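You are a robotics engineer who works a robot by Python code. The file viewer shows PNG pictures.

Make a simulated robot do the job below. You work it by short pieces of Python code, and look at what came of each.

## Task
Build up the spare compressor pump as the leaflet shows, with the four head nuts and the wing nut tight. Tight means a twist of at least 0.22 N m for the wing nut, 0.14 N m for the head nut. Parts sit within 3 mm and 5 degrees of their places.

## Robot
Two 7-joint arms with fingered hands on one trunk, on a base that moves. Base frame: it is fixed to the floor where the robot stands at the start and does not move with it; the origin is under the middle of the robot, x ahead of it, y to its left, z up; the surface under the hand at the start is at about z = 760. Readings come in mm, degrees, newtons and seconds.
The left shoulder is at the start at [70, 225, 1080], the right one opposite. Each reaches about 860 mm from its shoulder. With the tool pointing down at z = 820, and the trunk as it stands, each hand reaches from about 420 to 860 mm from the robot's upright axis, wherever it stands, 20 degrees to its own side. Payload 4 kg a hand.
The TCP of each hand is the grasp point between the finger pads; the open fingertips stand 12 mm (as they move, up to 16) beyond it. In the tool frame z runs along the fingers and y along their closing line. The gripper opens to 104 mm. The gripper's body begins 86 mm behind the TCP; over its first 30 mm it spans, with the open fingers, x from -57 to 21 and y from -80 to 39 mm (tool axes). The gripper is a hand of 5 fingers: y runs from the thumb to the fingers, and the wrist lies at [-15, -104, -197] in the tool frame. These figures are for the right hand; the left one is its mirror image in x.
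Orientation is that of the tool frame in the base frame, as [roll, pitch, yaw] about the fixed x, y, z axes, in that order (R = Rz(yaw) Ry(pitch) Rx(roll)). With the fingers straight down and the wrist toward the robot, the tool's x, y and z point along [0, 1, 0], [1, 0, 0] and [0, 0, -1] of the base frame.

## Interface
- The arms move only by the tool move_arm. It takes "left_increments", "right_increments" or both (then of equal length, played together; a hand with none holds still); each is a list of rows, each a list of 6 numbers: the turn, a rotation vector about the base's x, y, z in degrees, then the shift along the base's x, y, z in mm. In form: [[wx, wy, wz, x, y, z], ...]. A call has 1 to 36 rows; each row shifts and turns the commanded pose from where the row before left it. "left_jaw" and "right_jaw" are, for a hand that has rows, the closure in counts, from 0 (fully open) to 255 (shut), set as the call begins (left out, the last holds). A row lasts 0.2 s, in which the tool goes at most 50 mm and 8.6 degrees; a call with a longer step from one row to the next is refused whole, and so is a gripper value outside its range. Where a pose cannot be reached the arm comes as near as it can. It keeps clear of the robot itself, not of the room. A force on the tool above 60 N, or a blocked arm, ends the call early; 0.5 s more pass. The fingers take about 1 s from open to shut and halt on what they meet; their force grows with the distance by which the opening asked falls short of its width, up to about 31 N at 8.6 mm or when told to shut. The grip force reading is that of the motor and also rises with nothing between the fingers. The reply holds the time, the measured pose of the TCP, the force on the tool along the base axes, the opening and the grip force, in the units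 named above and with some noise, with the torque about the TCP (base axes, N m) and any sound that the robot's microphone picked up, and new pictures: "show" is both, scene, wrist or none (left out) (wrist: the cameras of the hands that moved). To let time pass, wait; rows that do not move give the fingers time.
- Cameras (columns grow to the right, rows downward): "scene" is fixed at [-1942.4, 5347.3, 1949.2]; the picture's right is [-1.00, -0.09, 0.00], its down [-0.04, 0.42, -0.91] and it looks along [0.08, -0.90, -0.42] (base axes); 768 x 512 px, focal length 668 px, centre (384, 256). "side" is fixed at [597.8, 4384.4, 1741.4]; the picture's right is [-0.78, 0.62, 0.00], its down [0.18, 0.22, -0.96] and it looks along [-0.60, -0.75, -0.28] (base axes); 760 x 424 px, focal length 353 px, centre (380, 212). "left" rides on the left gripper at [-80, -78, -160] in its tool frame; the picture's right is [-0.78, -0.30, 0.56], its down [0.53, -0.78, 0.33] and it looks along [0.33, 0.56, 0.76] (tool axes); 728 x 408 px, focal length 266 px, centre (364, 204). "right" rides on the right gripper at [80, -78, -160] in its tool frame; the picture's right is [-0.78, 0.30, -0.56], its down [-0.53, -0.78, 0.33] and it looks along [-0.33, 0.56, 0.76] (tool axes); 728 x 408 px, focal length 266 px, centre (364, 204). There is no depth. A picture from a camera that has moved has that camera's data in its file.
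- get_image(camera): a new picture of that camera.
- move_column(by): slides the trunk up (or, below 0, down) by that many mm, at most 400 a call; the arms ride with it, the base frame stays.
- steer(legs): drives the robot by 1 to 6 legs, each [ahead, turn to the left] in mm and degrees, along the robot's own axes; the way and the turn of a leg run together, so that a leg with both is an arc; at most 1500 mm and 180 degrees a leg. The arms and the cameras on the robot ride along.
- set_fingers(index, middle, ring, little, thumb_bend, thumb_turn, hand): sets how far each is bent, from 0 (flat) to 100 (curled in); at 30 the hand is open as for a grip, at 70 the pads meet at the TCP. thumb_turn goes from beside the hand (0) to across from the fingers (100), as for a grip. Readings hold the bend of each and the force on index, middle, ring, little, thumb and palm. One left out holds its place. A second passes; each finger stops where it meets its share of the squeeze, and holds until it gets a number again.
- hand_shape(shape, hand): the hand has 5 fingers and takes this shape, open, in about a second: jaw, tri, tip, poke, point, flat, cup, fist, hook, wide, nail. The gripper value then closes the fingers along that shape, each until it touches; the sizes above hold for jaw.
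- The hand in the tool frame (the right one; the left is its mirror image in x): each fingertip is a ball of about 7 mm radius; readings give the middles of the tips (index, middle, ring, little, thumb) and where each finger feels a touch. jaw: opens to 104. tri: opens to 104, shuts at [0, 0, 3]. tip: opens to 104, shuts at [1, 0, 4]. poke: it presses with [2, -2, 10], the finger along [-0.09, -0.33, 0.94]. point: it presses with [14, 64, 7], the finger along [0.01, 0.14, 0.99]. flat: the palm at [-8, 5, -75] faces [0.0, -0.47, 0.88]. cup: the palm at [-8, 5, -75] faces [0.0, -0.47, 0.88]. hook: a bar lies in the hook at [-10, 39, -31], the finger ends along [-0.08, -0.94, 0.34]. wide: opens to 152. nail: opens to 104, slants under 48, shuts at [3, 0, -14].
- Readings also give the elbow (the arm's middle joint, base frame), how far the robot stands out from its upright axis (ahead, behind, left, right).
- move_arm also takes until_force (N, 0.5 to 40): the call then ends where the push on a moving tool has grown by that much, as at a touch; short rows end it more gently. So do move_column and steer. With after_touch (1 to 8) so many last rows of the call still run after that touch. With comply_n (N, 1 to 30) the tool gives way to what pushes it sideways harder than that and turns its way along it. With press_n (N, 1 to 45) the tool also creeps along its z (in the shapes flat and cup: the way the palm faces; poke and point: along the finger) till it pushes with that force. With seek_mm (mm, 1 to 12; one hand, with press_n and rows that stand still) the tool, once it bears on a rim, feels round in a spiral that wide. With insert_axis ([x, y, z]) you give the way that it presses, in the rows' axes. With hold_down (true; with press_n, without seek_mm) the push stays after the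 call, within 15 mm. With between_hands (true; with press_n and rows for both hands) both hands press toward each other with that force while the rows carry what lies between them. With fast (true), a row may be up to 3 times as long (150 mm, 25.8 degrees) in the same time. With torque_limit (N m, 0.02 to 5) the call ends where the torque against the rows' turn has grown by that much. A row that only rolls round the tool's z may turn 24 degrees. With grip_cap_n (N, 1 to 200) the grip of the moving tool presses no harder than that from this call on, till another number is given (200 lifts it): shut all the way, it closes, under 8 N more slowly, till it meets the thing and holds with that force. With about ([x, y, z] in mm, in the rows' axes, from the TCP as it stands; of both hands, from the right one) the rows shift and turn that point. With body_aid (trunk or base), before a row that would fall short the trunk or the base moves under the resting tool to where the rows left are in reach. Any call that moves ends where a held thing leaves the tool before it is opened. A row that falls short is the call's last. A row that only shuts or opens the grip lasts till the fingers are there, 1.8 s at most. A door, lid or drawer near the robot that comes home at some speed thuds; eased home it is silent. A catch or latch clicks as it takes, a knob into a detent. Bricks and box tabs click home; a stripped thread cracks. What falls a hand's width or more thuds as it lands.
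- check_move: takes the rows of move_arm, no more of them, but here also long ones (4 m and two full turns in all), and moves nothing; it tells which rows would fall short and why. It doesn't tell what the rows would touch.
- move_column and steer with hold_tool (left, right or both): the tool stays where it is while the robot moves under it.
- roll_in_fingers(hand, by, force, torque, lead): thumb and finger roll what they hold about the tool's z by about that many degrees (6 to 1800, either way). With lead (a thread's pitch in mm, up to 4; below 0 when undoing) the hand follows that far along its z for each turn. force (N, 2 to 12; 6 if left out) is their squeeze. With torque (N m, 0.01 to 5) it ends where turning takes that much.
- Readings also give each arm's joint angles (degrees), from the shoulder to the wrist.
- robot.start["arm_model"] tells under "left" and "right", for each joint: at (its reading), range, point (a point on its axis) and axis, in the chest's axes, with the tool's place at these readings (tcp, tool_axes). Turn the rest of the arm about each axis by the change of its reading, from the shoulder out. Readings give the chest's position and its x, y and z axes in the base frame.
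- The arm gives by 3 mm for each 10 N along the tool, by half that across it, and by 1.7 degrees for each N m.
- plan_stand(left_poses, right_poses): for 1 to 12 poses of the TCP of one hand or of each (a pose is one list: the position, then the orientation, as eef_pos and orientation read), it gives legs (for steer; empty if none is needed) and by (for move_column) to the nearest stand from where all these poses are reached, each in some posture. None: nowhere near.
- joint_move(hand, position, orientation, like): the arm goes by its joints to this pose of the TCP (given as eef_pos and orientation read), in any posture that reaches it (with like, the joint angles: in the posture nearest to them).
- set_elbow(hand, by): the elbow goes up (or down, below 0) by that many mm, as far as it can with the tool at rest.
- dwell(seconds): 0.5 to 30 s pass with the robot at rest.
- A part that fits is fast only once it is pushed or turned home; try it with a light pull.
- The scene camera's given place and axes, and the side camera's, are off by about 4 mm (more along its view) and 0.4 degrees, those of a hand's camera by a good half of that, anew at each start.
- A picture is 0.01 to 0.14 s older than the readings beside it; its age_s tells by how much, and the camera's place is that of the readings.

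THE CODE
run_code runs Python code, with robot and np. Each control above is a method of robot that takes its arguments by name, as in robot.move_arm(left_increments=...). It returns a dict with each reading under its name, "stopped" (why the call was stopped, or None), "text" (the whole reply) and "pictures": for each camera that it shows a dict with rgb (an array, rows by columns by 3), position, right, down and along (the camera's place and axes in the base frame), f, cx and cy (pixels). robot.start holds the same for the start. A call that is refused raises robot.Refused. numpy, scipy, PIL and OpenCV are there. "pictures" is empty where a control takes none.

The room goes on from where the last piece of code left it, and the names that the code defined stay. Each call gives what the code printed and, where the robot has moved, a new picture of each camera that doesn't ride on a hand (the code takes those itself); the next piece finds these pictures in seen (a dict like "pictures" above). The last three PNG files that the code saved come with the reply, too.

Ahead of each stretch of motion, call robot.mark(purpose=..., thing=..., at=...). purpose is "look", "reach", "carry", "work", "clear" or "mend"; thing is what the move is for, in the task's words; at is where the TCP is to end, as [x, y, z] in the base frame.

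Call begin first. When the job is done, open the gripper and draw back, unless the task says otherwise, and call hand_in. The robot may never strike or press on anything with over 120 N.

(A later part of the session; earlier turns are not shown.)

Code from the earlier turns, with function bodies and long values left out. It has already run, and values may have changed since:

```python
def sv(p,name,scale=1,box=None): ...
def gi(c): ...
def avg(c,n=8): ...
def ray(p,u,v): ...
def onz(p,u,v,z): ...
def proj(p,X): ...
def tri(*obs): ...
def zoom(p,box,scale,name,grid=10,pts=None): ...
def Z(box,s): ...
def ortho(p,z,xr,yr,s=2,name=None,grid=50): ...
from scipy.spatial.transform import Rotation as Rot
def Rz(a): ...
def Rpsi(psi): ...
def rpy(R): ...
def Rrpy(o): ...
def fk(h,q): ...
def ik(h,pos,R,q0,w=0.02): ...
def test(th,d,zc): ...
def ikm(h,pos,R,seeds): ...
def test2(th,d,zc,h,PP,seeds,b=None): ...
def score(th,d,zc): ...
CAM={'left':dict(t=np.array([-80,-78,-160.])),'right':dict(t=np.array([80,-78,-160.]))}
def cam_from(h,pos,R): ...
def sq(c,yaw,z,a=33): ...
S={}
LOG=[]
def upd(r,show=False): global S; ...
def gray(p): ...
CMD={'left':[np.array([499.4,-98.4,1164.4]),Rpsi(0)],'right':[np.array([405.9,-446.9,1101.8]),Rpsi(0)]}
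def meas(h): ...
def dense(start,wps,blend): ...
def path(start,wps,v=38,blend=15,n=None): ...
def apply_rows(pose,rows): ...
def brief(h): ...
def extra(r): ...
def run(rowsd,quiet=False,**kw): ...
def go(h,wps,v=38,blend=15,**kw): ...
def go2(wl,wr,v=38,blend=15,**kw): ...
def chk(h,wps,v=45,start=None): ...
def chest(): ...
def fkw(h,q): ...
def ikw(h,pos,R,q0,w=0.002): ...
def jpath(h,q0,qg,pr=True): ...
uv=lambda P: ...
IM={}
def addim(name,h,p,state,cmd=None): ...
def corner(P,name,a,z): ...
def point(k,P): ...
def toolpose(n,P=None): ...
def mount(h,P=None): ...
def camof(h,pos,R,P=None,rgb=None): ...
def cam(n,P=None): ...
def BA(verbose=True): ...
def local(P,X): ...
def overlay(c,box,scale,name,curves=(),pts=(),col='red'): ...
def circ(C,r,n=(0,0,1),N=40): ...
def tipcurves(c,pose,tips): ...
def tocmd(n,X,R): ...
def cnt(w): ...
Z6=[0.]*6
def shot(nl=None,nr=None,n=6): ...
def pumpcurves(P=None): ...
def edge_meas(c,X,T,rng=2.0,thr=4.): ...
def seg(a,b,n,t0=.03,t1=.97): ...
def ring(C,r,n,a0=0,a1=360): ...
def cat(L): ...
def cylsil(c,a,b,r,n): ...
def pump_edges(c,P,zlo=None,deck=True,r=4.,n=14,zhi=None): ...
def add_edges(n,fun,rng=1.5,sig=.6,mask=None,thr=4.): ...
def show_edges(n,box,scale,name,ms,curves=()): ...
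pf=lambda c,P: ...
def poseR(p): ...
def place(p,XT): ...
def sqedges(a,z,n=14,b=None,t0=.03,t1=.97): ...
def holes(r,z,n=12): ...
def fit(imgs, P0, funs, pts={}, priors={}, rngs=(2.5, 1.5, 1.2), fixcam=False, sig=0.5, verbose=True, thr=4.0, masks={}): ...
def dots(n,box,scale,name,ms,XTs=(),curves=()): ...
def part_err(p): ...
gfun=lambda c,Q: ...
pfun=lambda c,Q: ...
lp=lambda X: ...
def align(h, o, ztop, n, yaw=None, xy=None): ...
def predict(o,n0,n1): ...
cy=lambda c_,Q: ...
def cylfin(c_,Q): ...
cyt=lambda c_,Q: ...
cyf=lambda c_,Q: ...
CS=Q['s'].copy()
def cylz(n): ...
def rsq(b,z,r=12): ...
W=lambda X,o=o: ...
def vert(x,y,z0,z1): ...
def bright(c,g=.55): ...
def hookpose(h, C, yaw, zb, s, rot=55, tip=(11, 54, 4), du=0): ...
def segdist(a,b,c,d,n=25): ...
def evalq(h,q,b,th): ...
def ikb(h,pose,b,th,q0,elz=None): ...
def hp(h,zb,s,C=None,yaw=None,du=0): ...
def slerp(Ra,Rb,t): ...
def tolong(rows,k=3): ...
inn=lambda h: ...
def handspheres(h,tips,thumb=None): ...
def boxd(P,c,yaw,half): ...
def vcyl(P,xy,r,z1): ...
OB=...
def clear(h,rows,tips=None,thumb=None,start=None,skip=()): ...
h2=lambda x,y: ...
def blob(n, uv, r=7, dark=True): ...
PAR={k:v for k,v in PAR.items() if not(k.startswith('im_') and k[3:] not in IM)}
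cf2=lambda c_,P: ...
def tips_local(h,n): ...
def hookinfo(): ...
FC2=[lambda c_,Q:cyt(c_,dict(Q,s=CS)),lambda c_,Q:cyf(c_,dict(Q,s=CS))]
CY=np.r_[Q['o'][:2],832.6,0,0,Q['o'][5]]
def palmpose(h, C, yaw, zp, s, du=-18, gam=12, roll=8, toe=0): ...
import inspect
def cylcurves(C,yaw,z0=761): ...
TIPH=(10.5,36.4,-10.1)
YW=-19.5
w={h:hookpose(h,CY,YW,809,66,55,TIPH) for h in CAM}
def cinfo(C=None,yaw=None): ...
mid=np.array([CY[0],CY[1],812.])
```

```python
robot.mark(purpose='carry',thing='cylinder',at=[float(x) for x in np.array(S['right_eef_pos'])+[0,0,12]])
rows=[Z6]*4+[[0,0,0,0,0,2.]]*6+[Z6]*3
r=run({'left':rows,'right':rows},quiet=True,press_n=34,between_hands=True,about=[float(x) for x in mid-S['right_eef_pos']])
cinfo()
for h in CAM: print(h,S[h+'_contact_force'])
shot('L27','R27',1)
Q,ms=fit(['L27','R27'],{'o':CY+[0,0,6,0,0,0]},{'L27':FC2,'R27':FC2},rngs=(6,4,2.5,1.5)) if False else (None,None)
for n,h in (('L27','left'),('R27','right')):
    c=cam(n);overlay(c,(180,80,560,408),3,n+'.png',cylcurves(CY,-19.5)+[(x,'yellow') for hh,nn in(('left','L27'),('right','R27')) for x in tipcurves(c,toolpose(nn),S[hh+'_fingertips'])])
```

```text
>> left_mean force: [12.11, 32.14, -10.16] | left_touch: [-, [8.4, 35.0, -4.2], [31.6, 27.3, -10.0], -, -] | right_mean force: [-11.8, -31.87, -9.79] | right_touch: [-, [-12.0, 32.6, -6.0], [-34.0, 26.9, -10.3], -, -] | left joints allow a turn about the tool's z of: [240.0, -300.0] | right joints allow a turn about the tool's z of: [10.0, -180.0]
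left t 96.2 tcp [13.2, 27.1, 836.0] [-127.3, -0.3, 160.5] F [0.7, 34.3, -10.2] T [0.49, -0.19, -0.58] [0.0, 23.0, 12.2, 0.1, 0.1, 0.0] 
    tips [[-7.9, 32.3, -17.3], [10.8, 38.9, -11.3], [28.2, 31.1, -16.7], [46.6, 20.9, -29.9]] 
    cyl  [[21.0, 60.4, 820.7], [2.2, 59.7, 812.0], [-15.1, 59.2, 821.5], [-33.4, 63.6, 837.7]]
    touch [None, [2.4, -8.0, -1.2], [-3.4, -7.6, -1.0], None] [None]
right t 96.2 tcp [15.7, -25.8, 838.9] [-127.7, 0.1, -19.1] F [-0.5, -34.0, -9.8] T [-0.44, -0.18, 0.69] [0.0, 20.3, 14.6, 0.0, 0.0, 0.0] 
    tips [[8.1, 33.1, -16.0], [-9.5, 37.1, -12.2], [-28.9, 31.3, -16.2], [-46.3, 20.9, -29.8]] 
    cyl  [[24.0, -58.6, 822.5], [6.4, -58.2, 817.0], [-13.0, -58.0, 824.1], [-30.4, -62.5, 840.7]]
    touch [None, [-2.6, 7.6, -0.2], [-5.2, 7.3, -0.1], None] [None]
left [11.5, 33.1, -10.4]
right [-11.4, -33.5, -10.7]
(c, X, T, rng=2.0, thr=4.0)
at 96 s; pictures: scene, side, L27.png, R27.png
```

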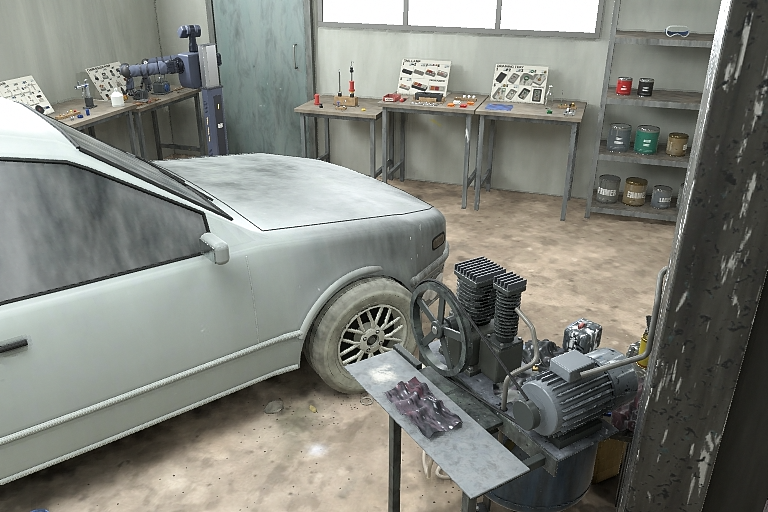

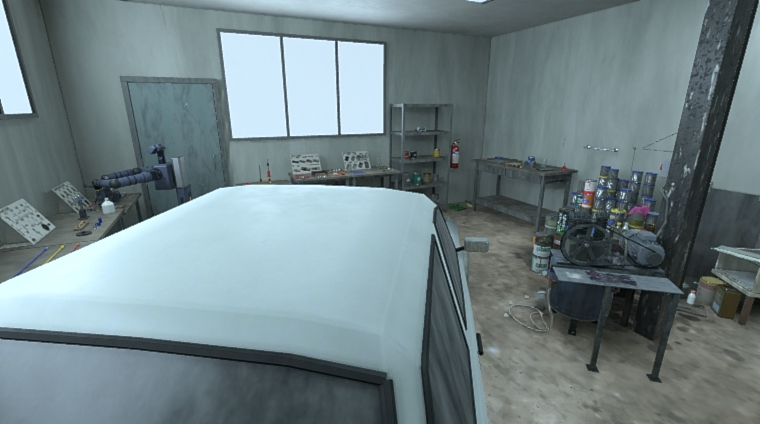

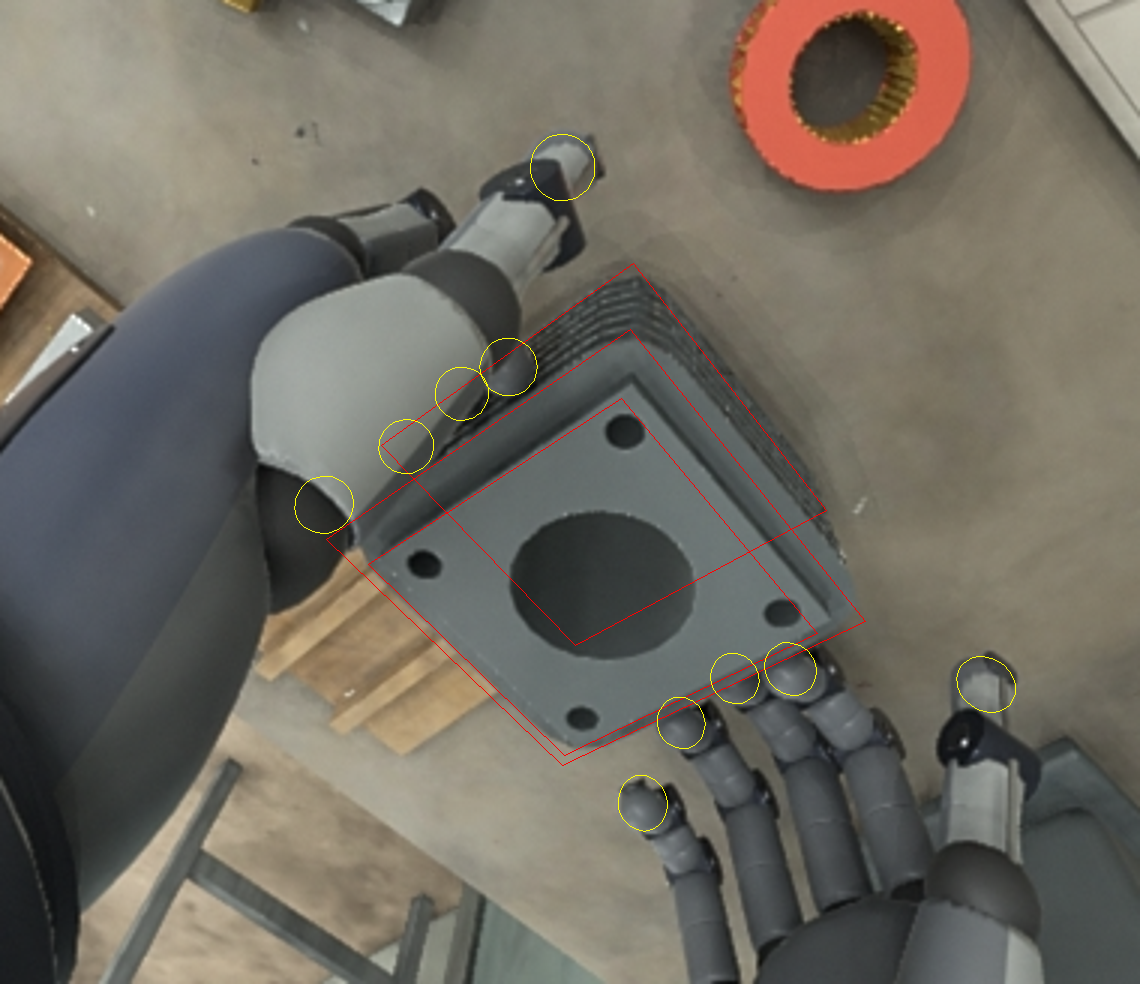

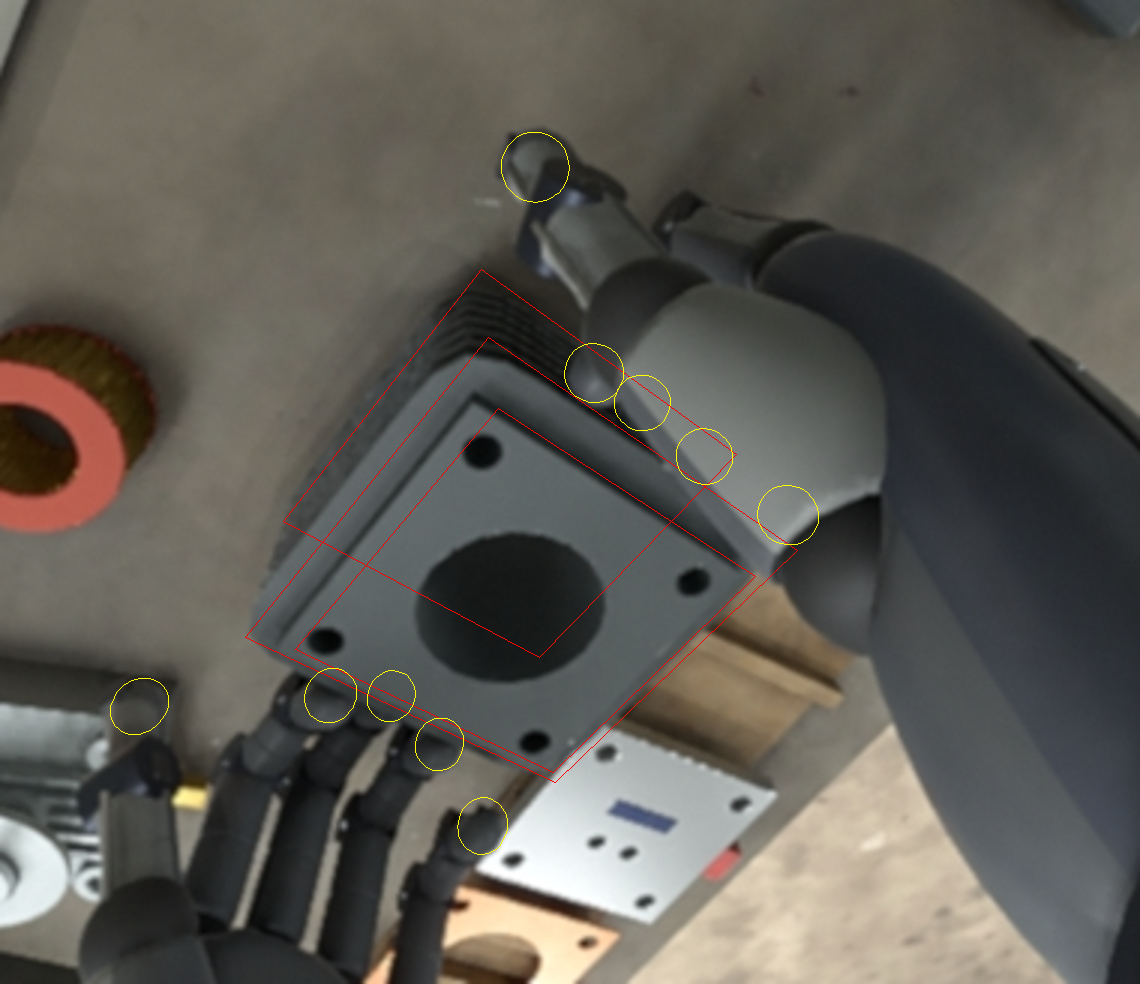

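```python
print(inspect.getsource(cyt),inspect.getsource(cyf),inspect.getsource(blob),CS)
def holepts(o): return [place(o,np.array([[sx*33,sy*33,0]]))[0] for sx,sy in [(1,1),(1,-1),(-1,-1),(-1,1)]]
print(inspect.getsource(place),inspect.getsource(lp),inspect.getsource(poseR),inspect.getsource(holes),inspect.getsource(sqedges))
```

```text
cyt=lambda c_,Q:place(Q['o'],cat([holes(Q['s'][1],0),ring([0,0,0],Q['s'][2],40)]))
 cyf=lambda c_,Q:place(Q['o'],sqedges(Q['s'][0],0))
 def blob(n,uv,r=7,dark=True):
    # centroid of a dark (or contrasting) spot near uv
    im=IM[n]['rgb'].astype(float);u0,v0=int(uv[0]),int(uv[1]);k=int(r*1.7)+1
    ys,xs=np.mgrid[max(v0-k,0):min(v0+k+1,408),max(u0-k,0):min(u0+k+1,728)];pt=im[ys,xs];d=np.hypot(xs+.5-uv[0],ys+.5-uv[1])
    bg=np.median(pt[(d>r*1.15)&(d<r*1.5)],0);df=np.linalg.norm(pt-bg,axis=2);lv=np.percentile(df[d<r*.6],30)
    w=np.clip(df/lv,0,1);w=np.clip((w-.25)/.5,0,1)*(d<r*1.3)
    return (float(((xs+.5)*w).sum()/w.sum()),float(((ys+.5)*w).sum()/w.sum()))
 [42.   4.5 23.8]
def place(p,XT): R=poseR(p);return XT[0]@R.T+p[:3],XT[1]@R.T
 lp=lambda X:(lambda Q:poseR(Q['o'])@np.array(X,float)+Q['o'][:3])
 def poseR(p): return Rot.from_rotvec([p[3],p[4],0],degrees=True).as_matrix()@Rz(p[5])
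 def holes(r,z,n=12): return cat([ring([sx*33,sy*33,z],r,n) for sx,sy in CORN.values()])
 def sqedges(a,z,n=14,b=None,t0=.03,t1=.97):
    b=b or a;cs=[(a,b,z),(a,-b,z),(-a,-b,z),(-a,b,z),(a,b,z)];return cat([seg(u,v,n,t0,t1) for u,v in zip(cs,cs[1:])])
at 96 s; pictures: none, as the robot has not moved
```

```python
HO=[(33,33,0),(33,-33,0),(-33,-33,0),(-33,33,0)]
B_=(180,80,560,408)
def zz_(p,box=B_,s=3): return (box[0]+p[0]/s,box[1]+p[1]/s)
pl=[zz_(p) for p in [(625,431),(782,612),(582,718),(424,564)]]
pr=[zz_(p) for p in [(325,641),(482,452),(693,581),(534,742)]]
pts={n:[(lp(X),blob(n,uv,5.5)) for X,uv in zip(HO,pp)] for n,pp in(('L27',pl),('R27',pr))}
Q,ms=fit(['L27','R27'],{'o':CY+[3,0,3,0,0,0]},{'L27':FC2,'R27':FC2},pts=pts,rngs=(1.5,1.2))
o=Q['o'];O27=o.copy()
def cylrep(o,C=None,yaw=None):
    C=CY if C is None else C;Ry_=Rz(YW if yaw is None else yaw);R_=poseR(o)
    f_=lambda X:np.round((R_@np.array(X,float)+o[:3]-[C[0],C[1],0])@Ry_,1).tolist()
    print('top',f_([0,0,0]),'com',f_([0,0,-36]),'bottom',f_([0,0,-72]),'tilt(u,v)',np.round(np.r_[o[3:5],0]@Ry_,2)[:2],'yaw',round(o[5],2),'corners z',[f_([sx*42,sy*42,-71.6])[2] for sx,sy in [(1,1),(1,-1),(-1,-1),(-1,1)]])
def tipsin(o,nl,nr):
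    for h,n in(('left',nl),('right',nr)):
        p_,R_=toolpose(n);print(h,'tips in cyl frame',np.round((p_+np.array(S[h+'_fingertips'][:4])@R_.T-o[:3])@poseR(o),1).tolist())
cylrep(o);tipsin(o,'L27','R27')
```

```text
o [627.22, -141.1, 833.66, 0.19, 0.81, -18.74] +- [0.73, 0.72, 0.81, 0.16, 0.15, 0.11]
im_L27 [0.18, -0.06, 0.65, -0.03, -0.02, 0.03] +- [0.73, 0.72, 0.81, 0.12, 0.11, 0.11]
im_R27 [-0.18, 0.06, -0.65, 0.02, 0.03, -0.03] +- [0.73, 0.72, 0.81, 0.11, 0.11, 0.11]
med res px 0.08
top [4.9, 1.1, 833.7] com [4.4, 1.0, 797.7] bottom [3.9, 0.9, 761.7] tilt(u,v) [-0.1  0.8] yaw -18.74 corners z [761.4, 761.5, 762.7, 762.6]
left tips in cyl frame [[17.6, 59.5, -11.1], [-1.0, 59.0, -20.2], [-18.6, 58.8, -10.9], [-37.1, 63.4, 5.0]]
right tips in cyl frame [[19.7, -59.9, -12.3], [2.2, -59.2, -18.0], [-17.3, -58.7, -11.2], [-34.9, -63.0, 5.1]]
at 96 s; pictures: none, as the robot has not moved
```

```python
def rot_about(p0,P,rv,n,shift=(0,0,0)):
    rows=[];p=np.array(p0,float);P=np.array(P,float);dR=Rot.from_rotvec(np.array(rv)/n,degrees=True).as_matrix();sh=np.array(shift,float)/n
    for i in range(n):
        q=P+sh+dR@(p-P);rows.append([float(x) for x in np.r_[np.array(rv)/n,q-p]]);p=q;P=P+sh
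    return rows
rows={}
for h,a in(('left',-2.7),('right',3.3)):
    p_,R_=meas(h);P_=p_+R_@np.array(S[h+'_fingertips'][1])
    rows[h]=rot_about(p_,P_,[0,0,a],3)+[[0,0,0,0,0,3.]]*5+[Z6]*3
robot.mark(purpose='carry',thing='cylinder',at=[float(x) for x in np.array(S['right_eef_pos'])+[0,0,15]])
r=run(rows,quiet=True,press_n=42,between_hands=True)
cinfo()
shot('L28','R28',1)
def cfit(nl,nr,o0,rngs=(4,2.5,1.5,1.2),**kw):
    Q,ms=fit([nl,nr],{'o':o0},{nl:FC2,nr:FC2},rngs=rngs,**kw);return Q['o']
def pred2(o,a0,a1,b0,b1): return (predict(o,a0,a1)+predict(o,b0,b1))/2
o=cfit('L28','R28',pred2(O27,'L27','L28','R27','R28'));O28=o.copy();cylrep(o);tipsin(o,'L28','R28')
def cdraw(n,o,box=B_,s=3,extra_=()):
    c=cam(n);L=[]
    for a,z in [(52,-59),(52,-7.5),(42,0)]:
        L.append(np.array([poseR(o)@[sx*a,sy*a,z]+o[:3] for sx,sy in [(1,1),(1,-1),(-1,-1),(-1,1),(1,1)]]))
    L+=[circ(poseR(o)@np.array(X,float)+o[:3],4.5,poseR(o)[:,2]) for X in HO]
    overlay(c,box,s,n+'.png',L+list(extra_))
cdraw('L28',o);cdraw('R28',o)
```

```text
>> left_mean force: [10.41, 31.79, -10.13] | left_touch: [-, [5.2, 43.6, -6.5], -, -, -] | right_mean force: [-10.21, -31.9, -9.18] | right_touch: [-, [-5.9, 45.0, -5.6], -, -, -] | left joints allow a turn about the tool's z of: [90.0, -290.0] | right joints allow a turn about the tool's z of: [10.0, -170.0]
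left t 98.9 tcp [11.2, 16.0, 850.7] [-128.0, -0.8, 158.4] F [-0.8, 33.4, -10.1] T [0.7, -0.02, -0.11] [0.0, 33.2, 0.0, 0.0, 0.1, 0.1] 
    tips [[-8.5, 33.4, -17.1], [10.0, 46.9, -13.1], [28.4, 31.4, -15.1], [46.6, 20.9, -29.9]] 
    cyl  [[20.7, 49.7, 834.8], [2.2, 55.6, 821.9], [-16.3, 48.3, 835.7], [-34.0, 54.1, 853.3]]
    touch [None, [4.5, -7.4, -1.5], None, None] [None]
right t 98.9 tcp [14.7, -22.3, 853.7] [-128.1, 0.3, -17.0] F [1.0, -33.5, -9.2] T [-0.74, -0.08, 0.18] [0.0, 33.5, 0.0, 0.1, 0.1, 0.0] 
    tips [[8.3, 33.0, -17.1], [-10.1, 48.0, -12.6], [-28.0, 31.0, -15.1], [-46.3, 20.9, -29.8]] 
    cyl  [[24.4, -55.7, 838.2], [6.2, -62.2, 823.8], [-12.0, -54.5, 838.8], [-29.9, -60.6, 855.9]]
    touch [None, [3.9, 7.5, -2.0], None, None] [None]
o [620.78, -138.53, 852.22, 6.26, 0.19, -20.09] +- [0.77, 1.94, 0.68, 0.36, 0.47, 0.28]
im_L28 [-0.09, -1.67, 0.16, 0.01, 0.01, -0.01] +- [0.77, 1.94, 0.64, 0.12, 0.12, 0.12]
im_R28 [0.09, 1.67, -0.16, -0.01, -0.01, 0.01] +- [0.77, 1.94, 0.64, 0.12, 0.12, 0.12]
med res px 0.18
top [-2.0, 1.3, 852.2] com [-3.4, 5.0, 816.4] bottom [-4.9, 8.7, 780.7] tilt(u,v) [5.8 2.3] yaw -20.09 corners z [783.6, 775.1, 778.5, 787.0]
left tips in cyl frame [[24.1, 45.5, -20.2], [6.1, 49.7, -34.3], [-12.9, 43.6, -20.7], [-31.4, 51.0, -4.4]]
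right tips in cyl frame [[23.5, -48.0, -5.4], [6.0, -56.0, -20.1], [-12.9, -47.4, -6.5], [-31.5, -52.5, 10.3]]
at 99 s; pictures: scene, side, L28.png, R28.png
```

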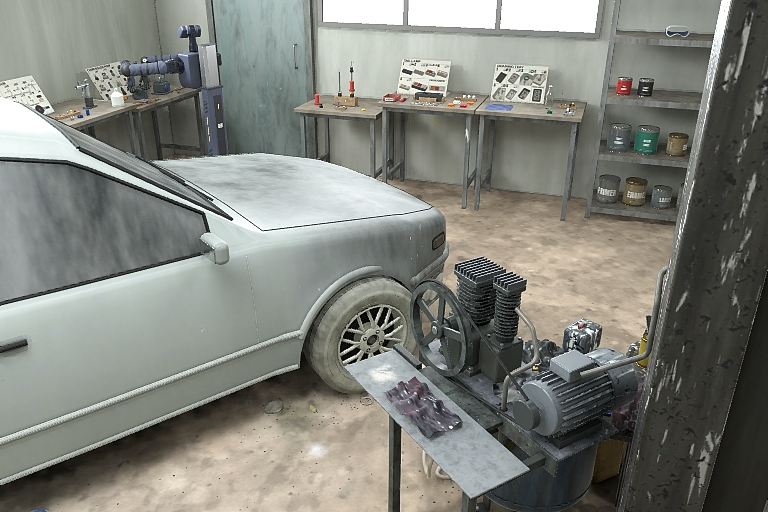

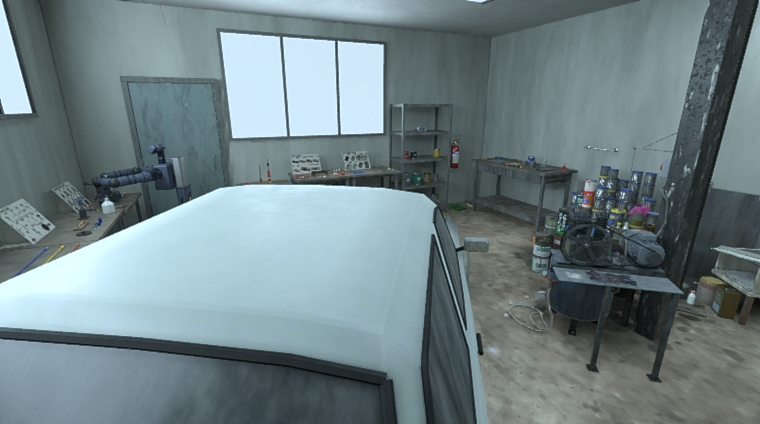

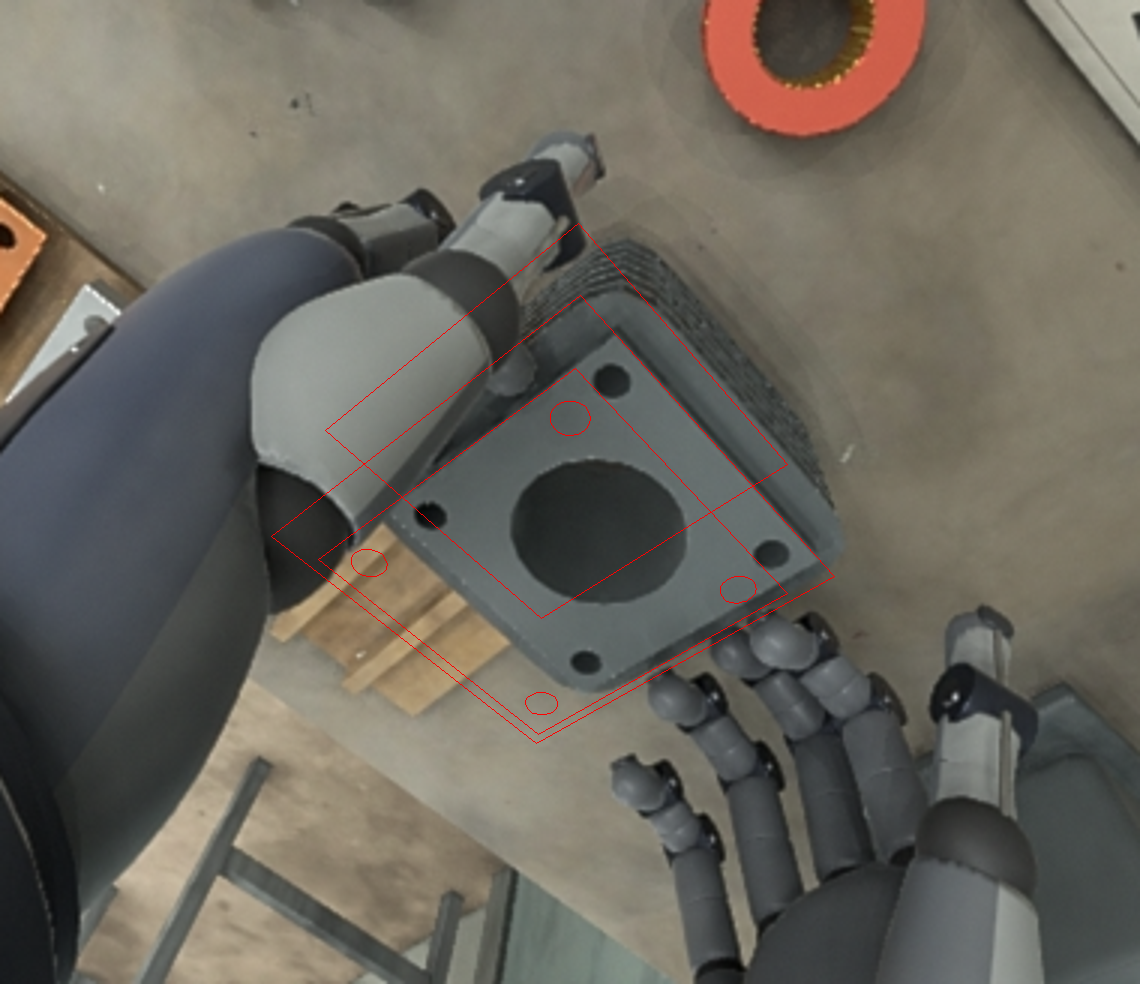

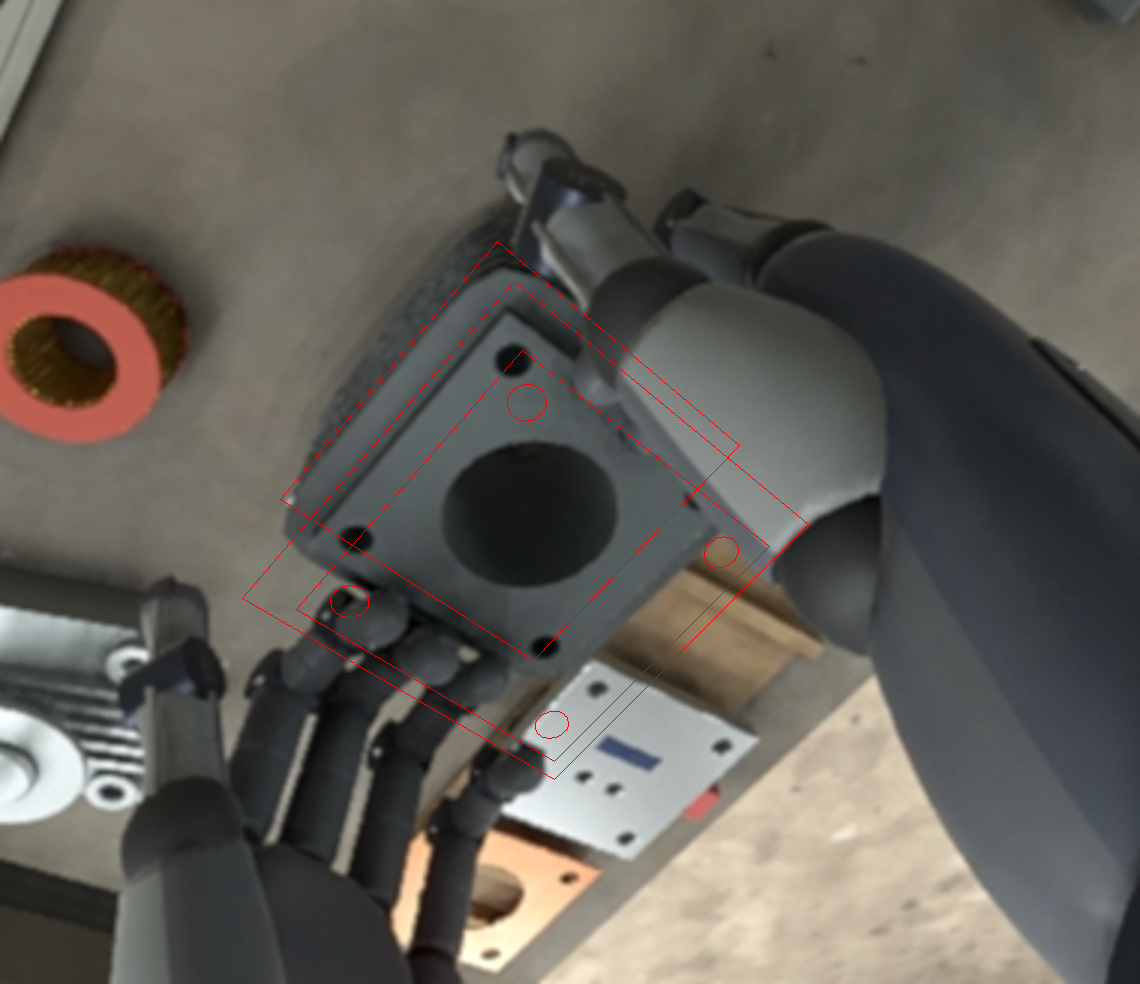

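```python
pl=[zz_(p) for p in [(612,381),(771,554),(586,662),(430,516)]]
pr=[zz_(p) for p in [(355,539),(513,360),None or (697,497),(544,647)]]
IM['L28']['d']*=0;IM['R28']['d']*=0
pts={'L28':[(lp(X),blob('L28',uv,5.2)) for X,uv in zip(HO,pl)],'R28':[(lp(X),blob('R28',uv,5.2)) for i,(X,uv) in enumerate(zip(HO,pr)) if i!=2]}
o=cfit('L28','R28',O27,rngs=(1.5,1.2),pts=pts);O28=o.copy();cylrep(o);tipsin(o,'L28','R28')
for l in LOG[-3:]:
    for h in CAM: print(h,l[h+'_contact_force'],l[h+'_mean force'],l[h+'_bend'],l[h+'_grip_force'],l[h+'_grip_width'])
print(S['text'])
cdraw('L28',o);cdraw('R28',o)
```

```text
o [624.02, -144.46, 832.68, -0.03, -0.02, -18.41] +- [1.32, 1.4, 0.55, 0.18, 0.18, 0.12]
im_L28 [-1.13, 1.21, -0.12, -0.02, 0.0, 0.01] +- [1.32, 1.4, 0.55, 0.12, 0.11, 0.1]
im_R28 [1.13, -1.21, 0.12, 0.02, -0.0, -0.02] +- [1.32, 1.4, 0.55, 0.12, 0.11, 0.1]
med res px 0.08
top [3.0, -3.2, 832.7] com [3.0, -3.2, 796.7] bottom [3.0, -3.2, 760.7] tilt(u,v) [-0. -0.] yaw -18.41 corners z [761.1, 761.1, 761.1, 761.0]
left tips in cyl frame [[17.8, 53.6, 2.8], [-0.5, 59.8, -10.0], [-19.1, 52.8, 3.7], [-36.8, 59.0, 21.3]]
right tips in cyl frame [[18.7, -45.6, 8.6], [0.5, -51.6, -6.1], [-17.7, -43.9, 9.0], [-35.8, -50.2, 26.0]]
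left [5.6, 18.3, 0.8] [3.13, 10.04, 0.99] [59.0, 51.0, 57.0, 68.0, 75.0, 14.0] 0.1 39.8
right [-9.3, -19.8, 0.9] [-5.72, -11.38, 1.56] [59.0, 51.0, 56.0, 67.0, 76.0, 13.0] 0.0 39.9
left [11.5, 33.1, -10.4] [12.11, 32.14, -10.16] [60.0, 52.0, 58.0, 68.0, 75.0, 14.0] 0.1 39.7
right [-11.4, -33.5, -10.7] [-11.8, -31.87, -9.79] [59.0, 53.0, 58.0, 67.0, 76.0, 13.0] 0.0 39.8
left [10.4, 31.0, -10.5] [10.41, 31.79, -10.13] [60.0, 45.0, 58.0, 68.0, 75.0, 14.0] 0.0 39.8
right [-10.5, -31.6, -11.4] [-10.21, -31.9, -9.18] [60.0, 43.0, 58.0, 67.0, 76.0, 13.0] 0.0 39.9
time: 98.9
left_eef_pos: [638.1, -129.1, 850.7]
left_orientation: [-128.0, -0.8, 158.4]
left_contact_force: [10.4, 31.0, -10.5]
left_mean force: [10.41, 31.79, -10.13]
left_torque: [0.65, -0.25, -0.11]
left_grip_width: 39.8
left_grip_force: 0.0
left_shape: hook
left_bend: [60.0, 45.0, 58.0, 68.0, 75.0, 14.0]
left_finger forces: [0.0, 33.2, 0.0, 0.0, 0.1, 0.1]
left_fingertips: [[-8.5, 33.4, -17.1], [10.0, 46.9, -13.1], [28.4, 31.4, -15.1], [46.6, 20.9, -29.9], [-48.6, 49.3, -41.3]]
left_touch: [-, [5.2, 43.6, -6.5], -, -, -]
left_joint angles: [84.3, 48.6, -85.8, 86.1, -82.7, 79.4, -45.2]
left_elbow: [518.7, 236.7, 1061.2]
right_eef_pos: [628.7, -166.4, 853.7]
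right_orientation: [-128.1, 0.3, -17.0]
right_contact_force: [-10.5, -31.6, -11.4]
right_mean force: [-10.21, -31.9, -9.18]
right_torque: [-0.72, 0.17, 0.18]
right_grip_width: 39.9
right_grip_force: 0.0
right_shape: hook
right_bend: [60.0, 43.0, 58.0, 67.0, 76.0, 13.0]
right_finger forces: [0.0, 33.5, 0.0, 0.1, 0.1, 0.0]
right_fingertips: [[8.3, 33.0, -17.1], [-10.1, 48.0, -12.6], [-28.0, 31.0, -15.1], [-46.3, 20.9, -29.8], [49.5, 48.3, -41.7]]
right_touch: [-, [-5.9, 45.0, -5.6], -, -, -]
right_joint angles: [88.6, -7.8, -92.6, 43.3, 102.7, -78.4, 126.8]
right_elbow: [288.3, -342.6, 1071.8]
left joints allow a turn about the tool's z of: [90.0, -290.0]
right joints allow a turn about the tool's z of: [10.0, -170.0]
trunk travel left (down, up): [-577.0, 363.0]
robot x, y, heading: [26.8, -2.4, -30.0]
stands out: [675.0, 270.0, 530.0, 308.0]
chest position: [30.6, -9.3, 1081.3]
chest axes: [[0.8665, -0.4991, -0.0028], [0.4991, 0.8665, -0.0009], [0.0029, -0.0006, 1.0]]
at 99 s; pictures: L28.png, R28.png
```

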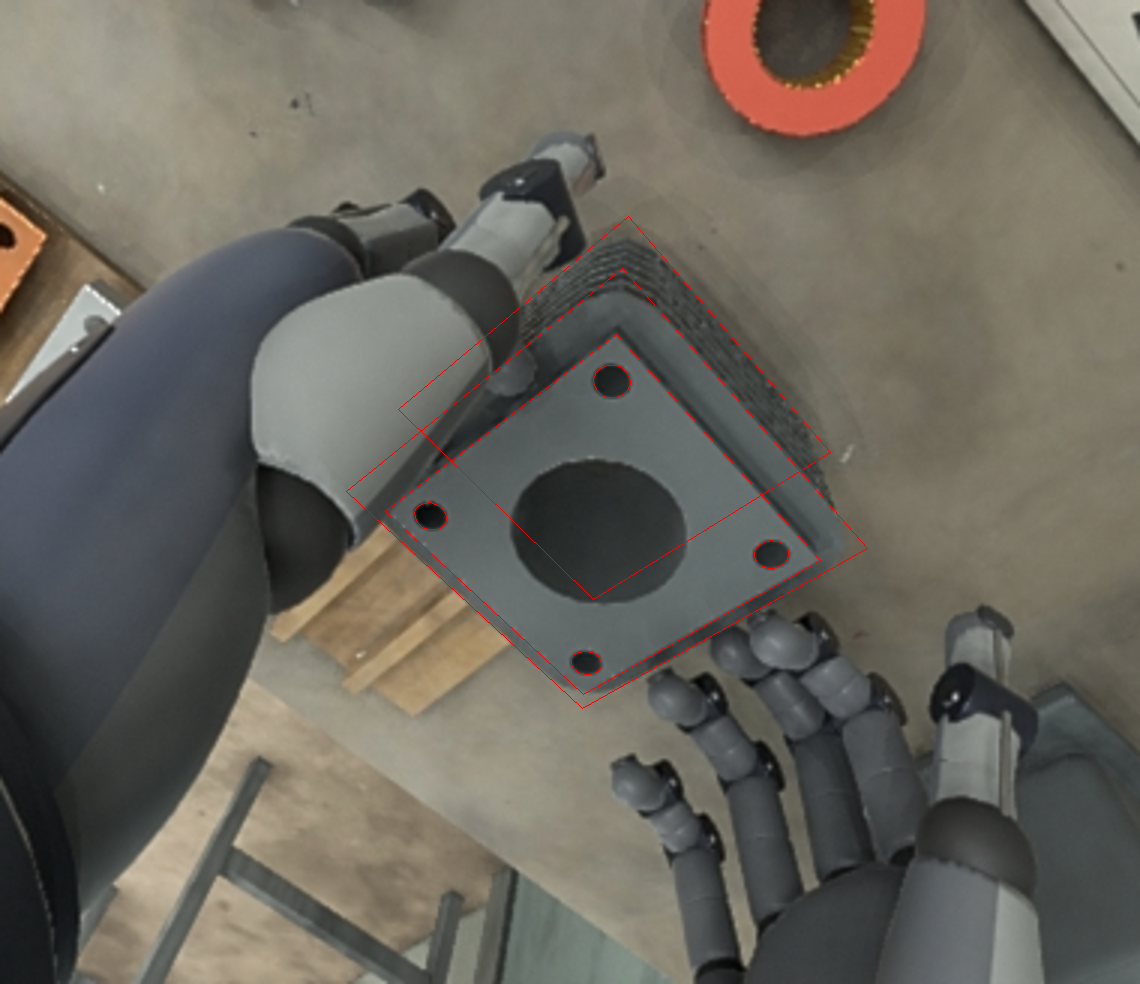

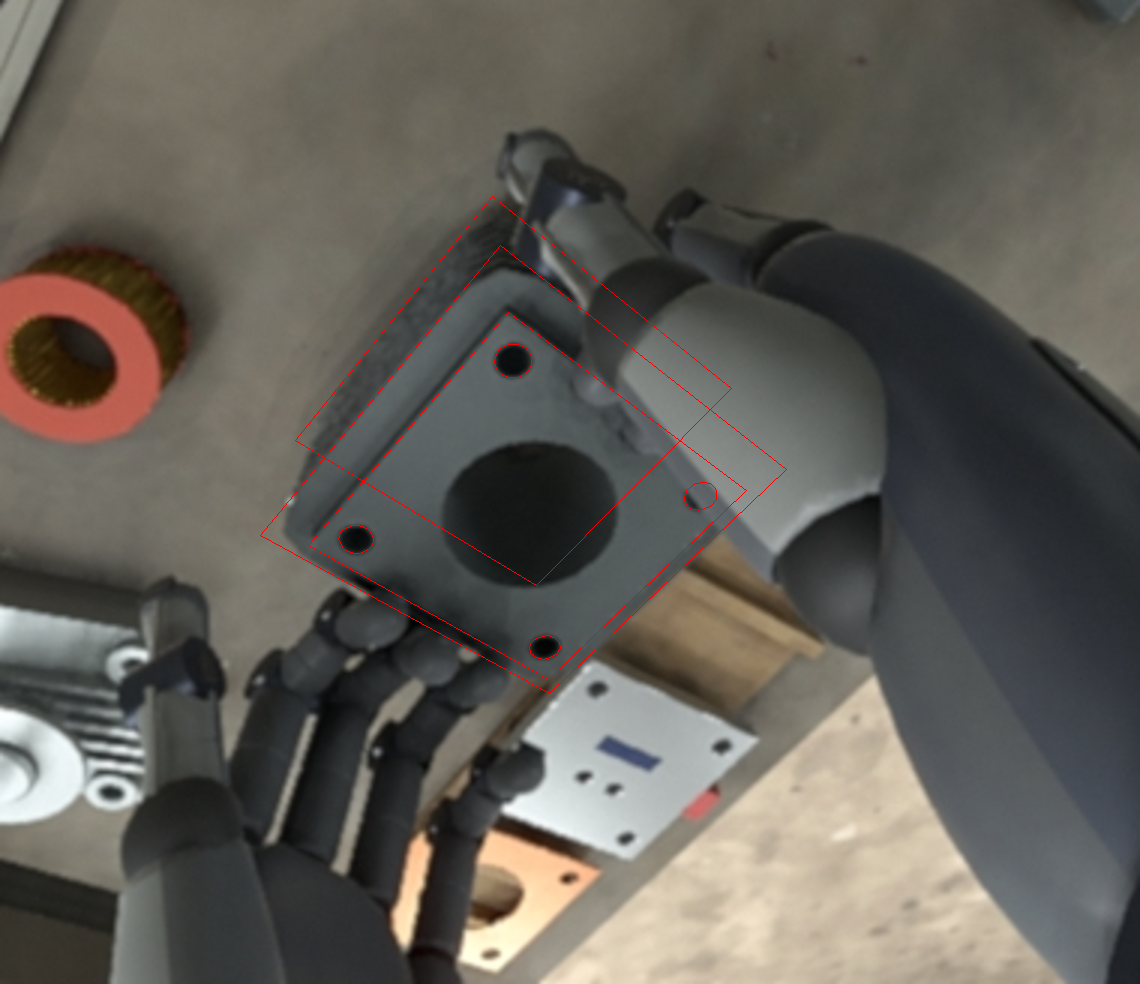

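```python
np.set_printoptions(linewidth=200)
for i,l in enumerate(LOG):
    if l['time']<30 or l['time']>80: continue
    for h in CAM:
        ff=l[h+'_finger forces']
        if max(ff)<.5: continue
        R_=Rrpy(l[h+'_orientation']);tc=l.get(h+'_touch')
        print(i,l['time'],h,l.get(h+'_shape'),l[h+'_eef_pos'],l[h+'_orientation'],'F',l.get(h+'_mean force',l[h+'_contact_force']),'gf',l[h+'_grip_force'],'w',l[h+'_grip_width'],ff)
        if tc: print('      touch-tip(tool)',[None if c_ is None else np.round(np.array(c_)-t,1).tolist() for c_,t in zip(tc,l[h+'_fingertips'])])
```

```text
13 32.2 left wide [629.7, -181.4, 820.8] [-179.6, 0.3, 104.4] F [1.19, 0.46, 0.98] gf 31.2 w 103.5 [19.0, 10.1, 4.8, 0.2, 31.7, 0.0]
      touch-tip(tool) [[0.7, -5.3, -7.5], [0.9, -5.6, 0.4], [0.1, -5.9, 0.6], None, [0.1, 6.1, -6.6]]
16 37.5 left wide [631.1, -179.4, 808.5] [-179.9, -0.1, 105.5] F [0.49, 0.32, 1.32] gf 5.8 w 98.2 [5.4, 0.2, 0.7, 0.1, 6.4, 0.0]
      touch-tip(tool) [[-1.7, -10.4, -17.0], None, [-0.8, -5.9, 0.0], None, [-1.0, 9.6, -16.6]]
17 39.0 left wide [631.5, -180.7, 815.2] [180.0, 0.0, 105.5] F [-0.43, 0.5, -0.49] gf 14.0 w 104.4 [9.1, 3.6, 1.9, 0.0, 15.7, 0.0]
      touch-tip(tool) [[-0.1, -8.1, -11.1], [-0.2, -6.1, 1.0], [-0.7, -6.3, 0.0], None, [-1.4, 7.4, -9.2]]
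18 40.5 left wide [631.4, -180.7, 815.6] [180.0, 0.0, 105.5] F [-1.07, 0.04, 1.51] gf 16.4 w 102.0 [11.9, 4.9, 2.2, 0.0, 19.1, 0.0]
      touch-tip(tool) [[-0.6, -6.8, -10.4], [0.5, -5.0, 0.6], [-0.8, -4.8, -0.2], None, [-0.9, 8.1, -9.8]]
19 41.7 left wide [631.7, -180.9, 816.7] [179.9, 0.0, 105.5] F [-1.03, 0.54, -2.87] gf 23.9 w 101.2 [16.1, 6.7, 2.6, 0.0, 24.2, 0.1]
      touch-tip(tool) [[0.2, -9.5, -9.3], [0.0, -5.5, 0.9], [-0.4, -5.8, -1.1], None, [-1.0, 8.7, -8.4]]
20 42.7 left wide [632.1, -180.2, 817.5] [-179.9, 0.0, 105.4] F [-1.87, 0.37, -8.2] gf 31.2 w 103.3 [18.3, 8.8, 4.6, 0.0, 31.8, 0.0]
      touch-tip(tool) [[0.3, -7.4, -9.3], [-0.2, -5.0, -0.2], [0.4, -5.1, -1.1], None, [-0.8, 6.1, -9.0]]
21 43.6 left wide [630.7, -180.2, 819.4] [-179.6, 0.1, 105.4] F [-2.46, 0.95, -11.51] gf 30.8 w 104.0 [16.6, 9.3, 4.9, 0.1, 31.9, 0.0]
      touch-tip(tool) [[-0.2, -6.0, -8.0], [-0.2, -4.1, -0.1], [-0.4, -3.6, -0.8], None, [-0.3, 8.0, -6.7]]
22 44.5 left wide [631.6, -179.9, 822.8] [-179.6, 0.1, 105.4] F [-2.02, 0.78, -11.69] gf 30.8 w 102.0 [15.2, 8.8, 4.7, 0.0, 29.4, 0.0]
      touch-tip(tool) [[-0.1, -6.6, -7.1], [0.3, -4.7, 0.5], [-0.4, -5.2, -1.7], None, [-0.1, 7.2, -5.4]]
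23 45.5 left wide [631.8, -180.0, 823.2] [-179.5, 0.1, 105.5] F [-1.88, 0.5, -10.98] gf 30.7 w 101.0 [15.7, 9.0, 4.7, 0.0, 29.2, 0.0]
      touch-tip(tool) [[0.8, -6.0, -7.0], [-1.3, -4.0, -0.2], [-1.0, -6.1, -0.2], None, [-0.8, 5.8, -3.5]]
24 48.7 left wide [617.7, -134.2, 824.4] [-179.9, 0.4, 76.9] F [0.2, -6.5, -6.0] gf 30.4 w 100.3 [14.0, 11.8, 5.6, 0.1, 28.5, 0.1]
      touch-tip(tool) [[1.0, -6.1, -5.4], [-0.5, -4.7, -0.5], [0.3, -3.7, -0.1], None, [-1.3, 6.2, -4.3]]
29 62.7 left fingers [635.2, -106.9, 814.7] [-125.1, -0.1, 167.0] F [0.4, 1.98, -0.42] gf 1.4 w 147.2 [0.4, 0.7, 1.6, 0.1, 0.0, 0.1]
      touch-tip(tool) [[-0.4, -6.5, 1.5], [0.6, -5.1, 0.6], [-0.9, -3.2, 5.2], None, None]
29 62.7 right fingers [622.3, -163.6, 817.0] [-125.7, 0.2, -13.6] F [-0.45, -2.68, -0.76] gf 2.0 w 146.3 [0.6, 2.7, 0.5, 0.0, 0.0, 0.0]
      touch-tip(tool) [[-0.1, -5.0, 4.6], [1.0, -3.7, 3.6], [0.3, -4.2, 4.3], None, None]
30 64.2 left fingers [634.9, -109.1, 814.4] [-125.5, -0.4, 166.8] F [0.95, 6.11, -3.99] gf 4.4 w 145.8 [3.9, 2.0, 3.0, 0.0, 0.0, 0.0]
      touch-tip(tool) [[-1.1, -4.2, -1.5], [-0.3, -3.9, -2.3], [0.4, -2.6, 4.0], None, None]
30 64.2 right fingers [622.3, -164.4, 813.2] [-126.2, 0.3, -13.5] F [-2.66, -6.86, -1.18] gf 4.8 w 145.2 [4.0, 2.7, 3.5, 0.1, 0.0, 0.1]
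      touch-tip(tool) [[-0.7, -6.7, 0.4], [-0.1, -5.9, -0.1], [0.6, -3.3, 2.7], None, None]
31 65.5 left fingers [634.1, -109.6, 814.4] [-125.4, -0.4, 167.1] F [1.03, 4.46, -4.43] gf 4.0 w 144.2 [5.4, 3.2, 0.1, 0.0, 0.0, 0.1]
      touch-tip(tool) [[0.4, -5.5, -1.4], [1.1, -4.3, -4.7], None, None, None]
31 65.5 right fingers [622.2, -162.4, 815.2] [-126.3, 0.1, -13.5] F [-2.73, -5.35, 0.86] gf 8.2 w 147.4 [7.0, 4.4, 4.8, 0.0, 0.0, 0.1]
      touch-tip(tool) [[1.7, 6.5, 2.5], [0.1, -4.8, 1.5], [-0.4, -3.2, 4.0], None, None]
32 67.0 left fingers [634.9, -110.0, 813.8] [-125.1, -0.2, 166.9] F [1.24, 3.61, -5.79] gf 4.2 w 144.5 [4.3, 3.5, 1.3, 0.0, 0.0, 0.0]
      touch-tip(tool) [[0.0, -4.9, -2.7], [1.6, -4.0, -4.2], [-0.3, -4.5, 2.0], None, None]
32 67.0 right fingers [623.6, -159.8, 816.4] [-126.1, 0.2, -13.6] F [-2.03, -3.93, 3.41] gf 5.8 w 148.7 [7.5, 3.3, 1.1, 0.0, 0.0, 0.1]
      touch-tip(tool) [[2.2, 6.4, 2.8], [-0.1, -6.0, -0.5], [-0.6, -5.7, 3.5], None, None]
33 68.4 left fingers [633.7, -115.8, 814.1] [-125.2, -0.1, 166.8] F [1.33, 6.35, -6.47] gf 6.2 w 147.1 [7.5, 1.5, 2.4, 0.1, 0.1, 0.0]
      touch-tip(tool) [[-0.3, -3.3, -0.6], [-1.0, -4.8, -3.3], [0.4, -5.6, -0.1], None, None]
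33 68.4 right fingers [624.9, -161.5, 816.7] [-126.4, 0.1, -13.7] F [-4.11, -7.56, 2.22] gf 11.4 w 149.0 [13.4, 7.7, 1.8, 0.0, 0.0, 0.1]
      touch-tip(tool) [[3.1, 5.2, 1.9], [0.6, -5.0, -2.2], [-0.1, -4.2, 2.9], None, None]
34 70.4 left fingers [635.2, -112.7, 824.1] [-125.2, -0.6, 167.0] F [1.65, 5.33, -10.09] gf 6.0 w 145.2 [10.0, 1.8, 0.2, 0.0, 0.0, 0.0]
      touch-tip(tool) [[0.5, -3.2, 0.3], [-2.1, -4.9, -4.1], None, None, None]
34 70.4 right fingers [626.0, -159.1, 822.9] [-125.7, 0.3, -13.6] F [-2.29, -5.38, -11.57] gf 6.2 w 149.3 [0.0, 9.8, 2.2, 0.0, 0.0, 0.1]
      touch-tip(tool) [None, [-0.1, -2.2, -3.6], [1.2, -5.4, -2.0], None, None]
35 75.2 left fingers [635.6, -111.4, 826.6] [-125.6, -0.3, 167.0] F [2.54, 9.1, -1.37] gf 4.9 w 145.9 [1.8, 7.4, 0.1, 0.1, 0.1, 0.1]
      touch-tip(tool) [[1.7, -4.4, 3.9], [2.9, -2.8, 5.9], None, None, None]
35 75.2 right fingers [624.8, -160.1, 824.2] [-126.3, 0.2, -13.7] F [-4.2, -8.45, -8.25] gf 10.1 w 150.5 [2.3, 12.5, 5.5, 0.0, 0.0, 0.0]
      touch-tip(tool) [[-3.6, 7.6, 4.8], [3.0, 0.4, 3.1], [-0.2, -6.0, -2.0], None, None]
36 77.0 left fingers [637.8, -112.4, 827.6] [-125.7, 0.1, 166.9] F [2.62, 8.17, -1.31] gf 4.9 w 148.5 [1.1, 8.1, 0.0, 0.0, 0.0, 0.0]
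      touch-tip(tool) [[1.2, -3.9, 4.7], [3.9, -0.7, 5.7], None, None, None]
36 77.0 right fingers [624.9, -159.5, 824.2] [-126.0, 0.1, -13.3] F [-2.42, -8.55, -9.85] gf 7.5 w 152.9 [0.0, 9.1, 6.0, 0.0, 0.1, 0.1]
      touch-tip(tool) [None, [1.4, -0.4, -1.7], [0.0, -4.8, -1.0], None, None]
37 79.2 right fingers [624.0, -163.5, 820.1] [-127.0, -0.7, -13.6] F [-0.65, -7.09, 7.98] gf 14.1 w 151.4 [18.4, 8.2, 2.2, 0.0, 0.0, 0.1]
      touch-tip(tool) [[2.0, 6.6, 6.3], [-0.3, -4.6, -2.7], [1.1, -4.4, -2.4], None, None]
at 99 s; pictures: none, as the robot has not moved
```

```python
CY=np.array([624.0,-144.5,832.6,0,0,-18.4]);YW=-18.4
TIPF=(11,106,-19)
Pp_=PAR['pump']
for rot in (72,):
    for h in CAM:
        sg=1 if h=='left' else -1
        w1=(CMD[h][0]+Rz(YW)@[0,sg*22,0],None)
        w2=hookpose(h,CY,YW,855,78,rot,TIPF);w3=hookpose(h,CY,YW,800,55,rot,TIPF);w4=hookpose(h,Pp_,Pp_[2],800,55,rot,TIPF)
        print(h,rot,np.round(w2[0]),np.round(w3[0]),np.round(w4[0]))
        chk(h,[w1,w2,w3,w4])
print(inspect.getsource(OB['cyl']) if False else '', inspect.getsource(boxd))
```

```text
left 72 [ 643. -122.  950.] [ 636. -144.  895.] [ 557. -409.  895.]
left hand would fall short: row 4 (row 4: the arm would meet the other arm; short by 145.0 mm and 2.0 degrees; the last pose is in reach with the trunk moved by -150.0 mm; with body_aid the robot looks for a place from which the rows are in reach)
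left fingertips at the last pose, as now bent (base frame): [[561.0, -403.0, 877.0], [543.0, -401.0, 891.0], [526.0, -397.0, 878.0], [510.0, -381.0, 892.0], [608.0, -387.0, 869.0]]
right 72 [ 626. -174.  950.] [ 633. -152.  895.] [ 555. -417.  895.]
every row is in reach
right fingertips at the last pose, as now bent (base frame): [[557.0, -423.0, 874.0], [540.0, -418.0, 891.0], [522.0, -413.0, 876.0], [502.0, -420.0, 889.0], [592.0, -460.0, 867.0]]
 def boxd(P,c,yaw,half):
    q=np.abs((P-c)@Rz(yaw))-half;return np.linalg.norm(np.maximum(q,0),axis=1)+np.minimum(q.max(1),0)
at 99 s; pictures: scene, side
```

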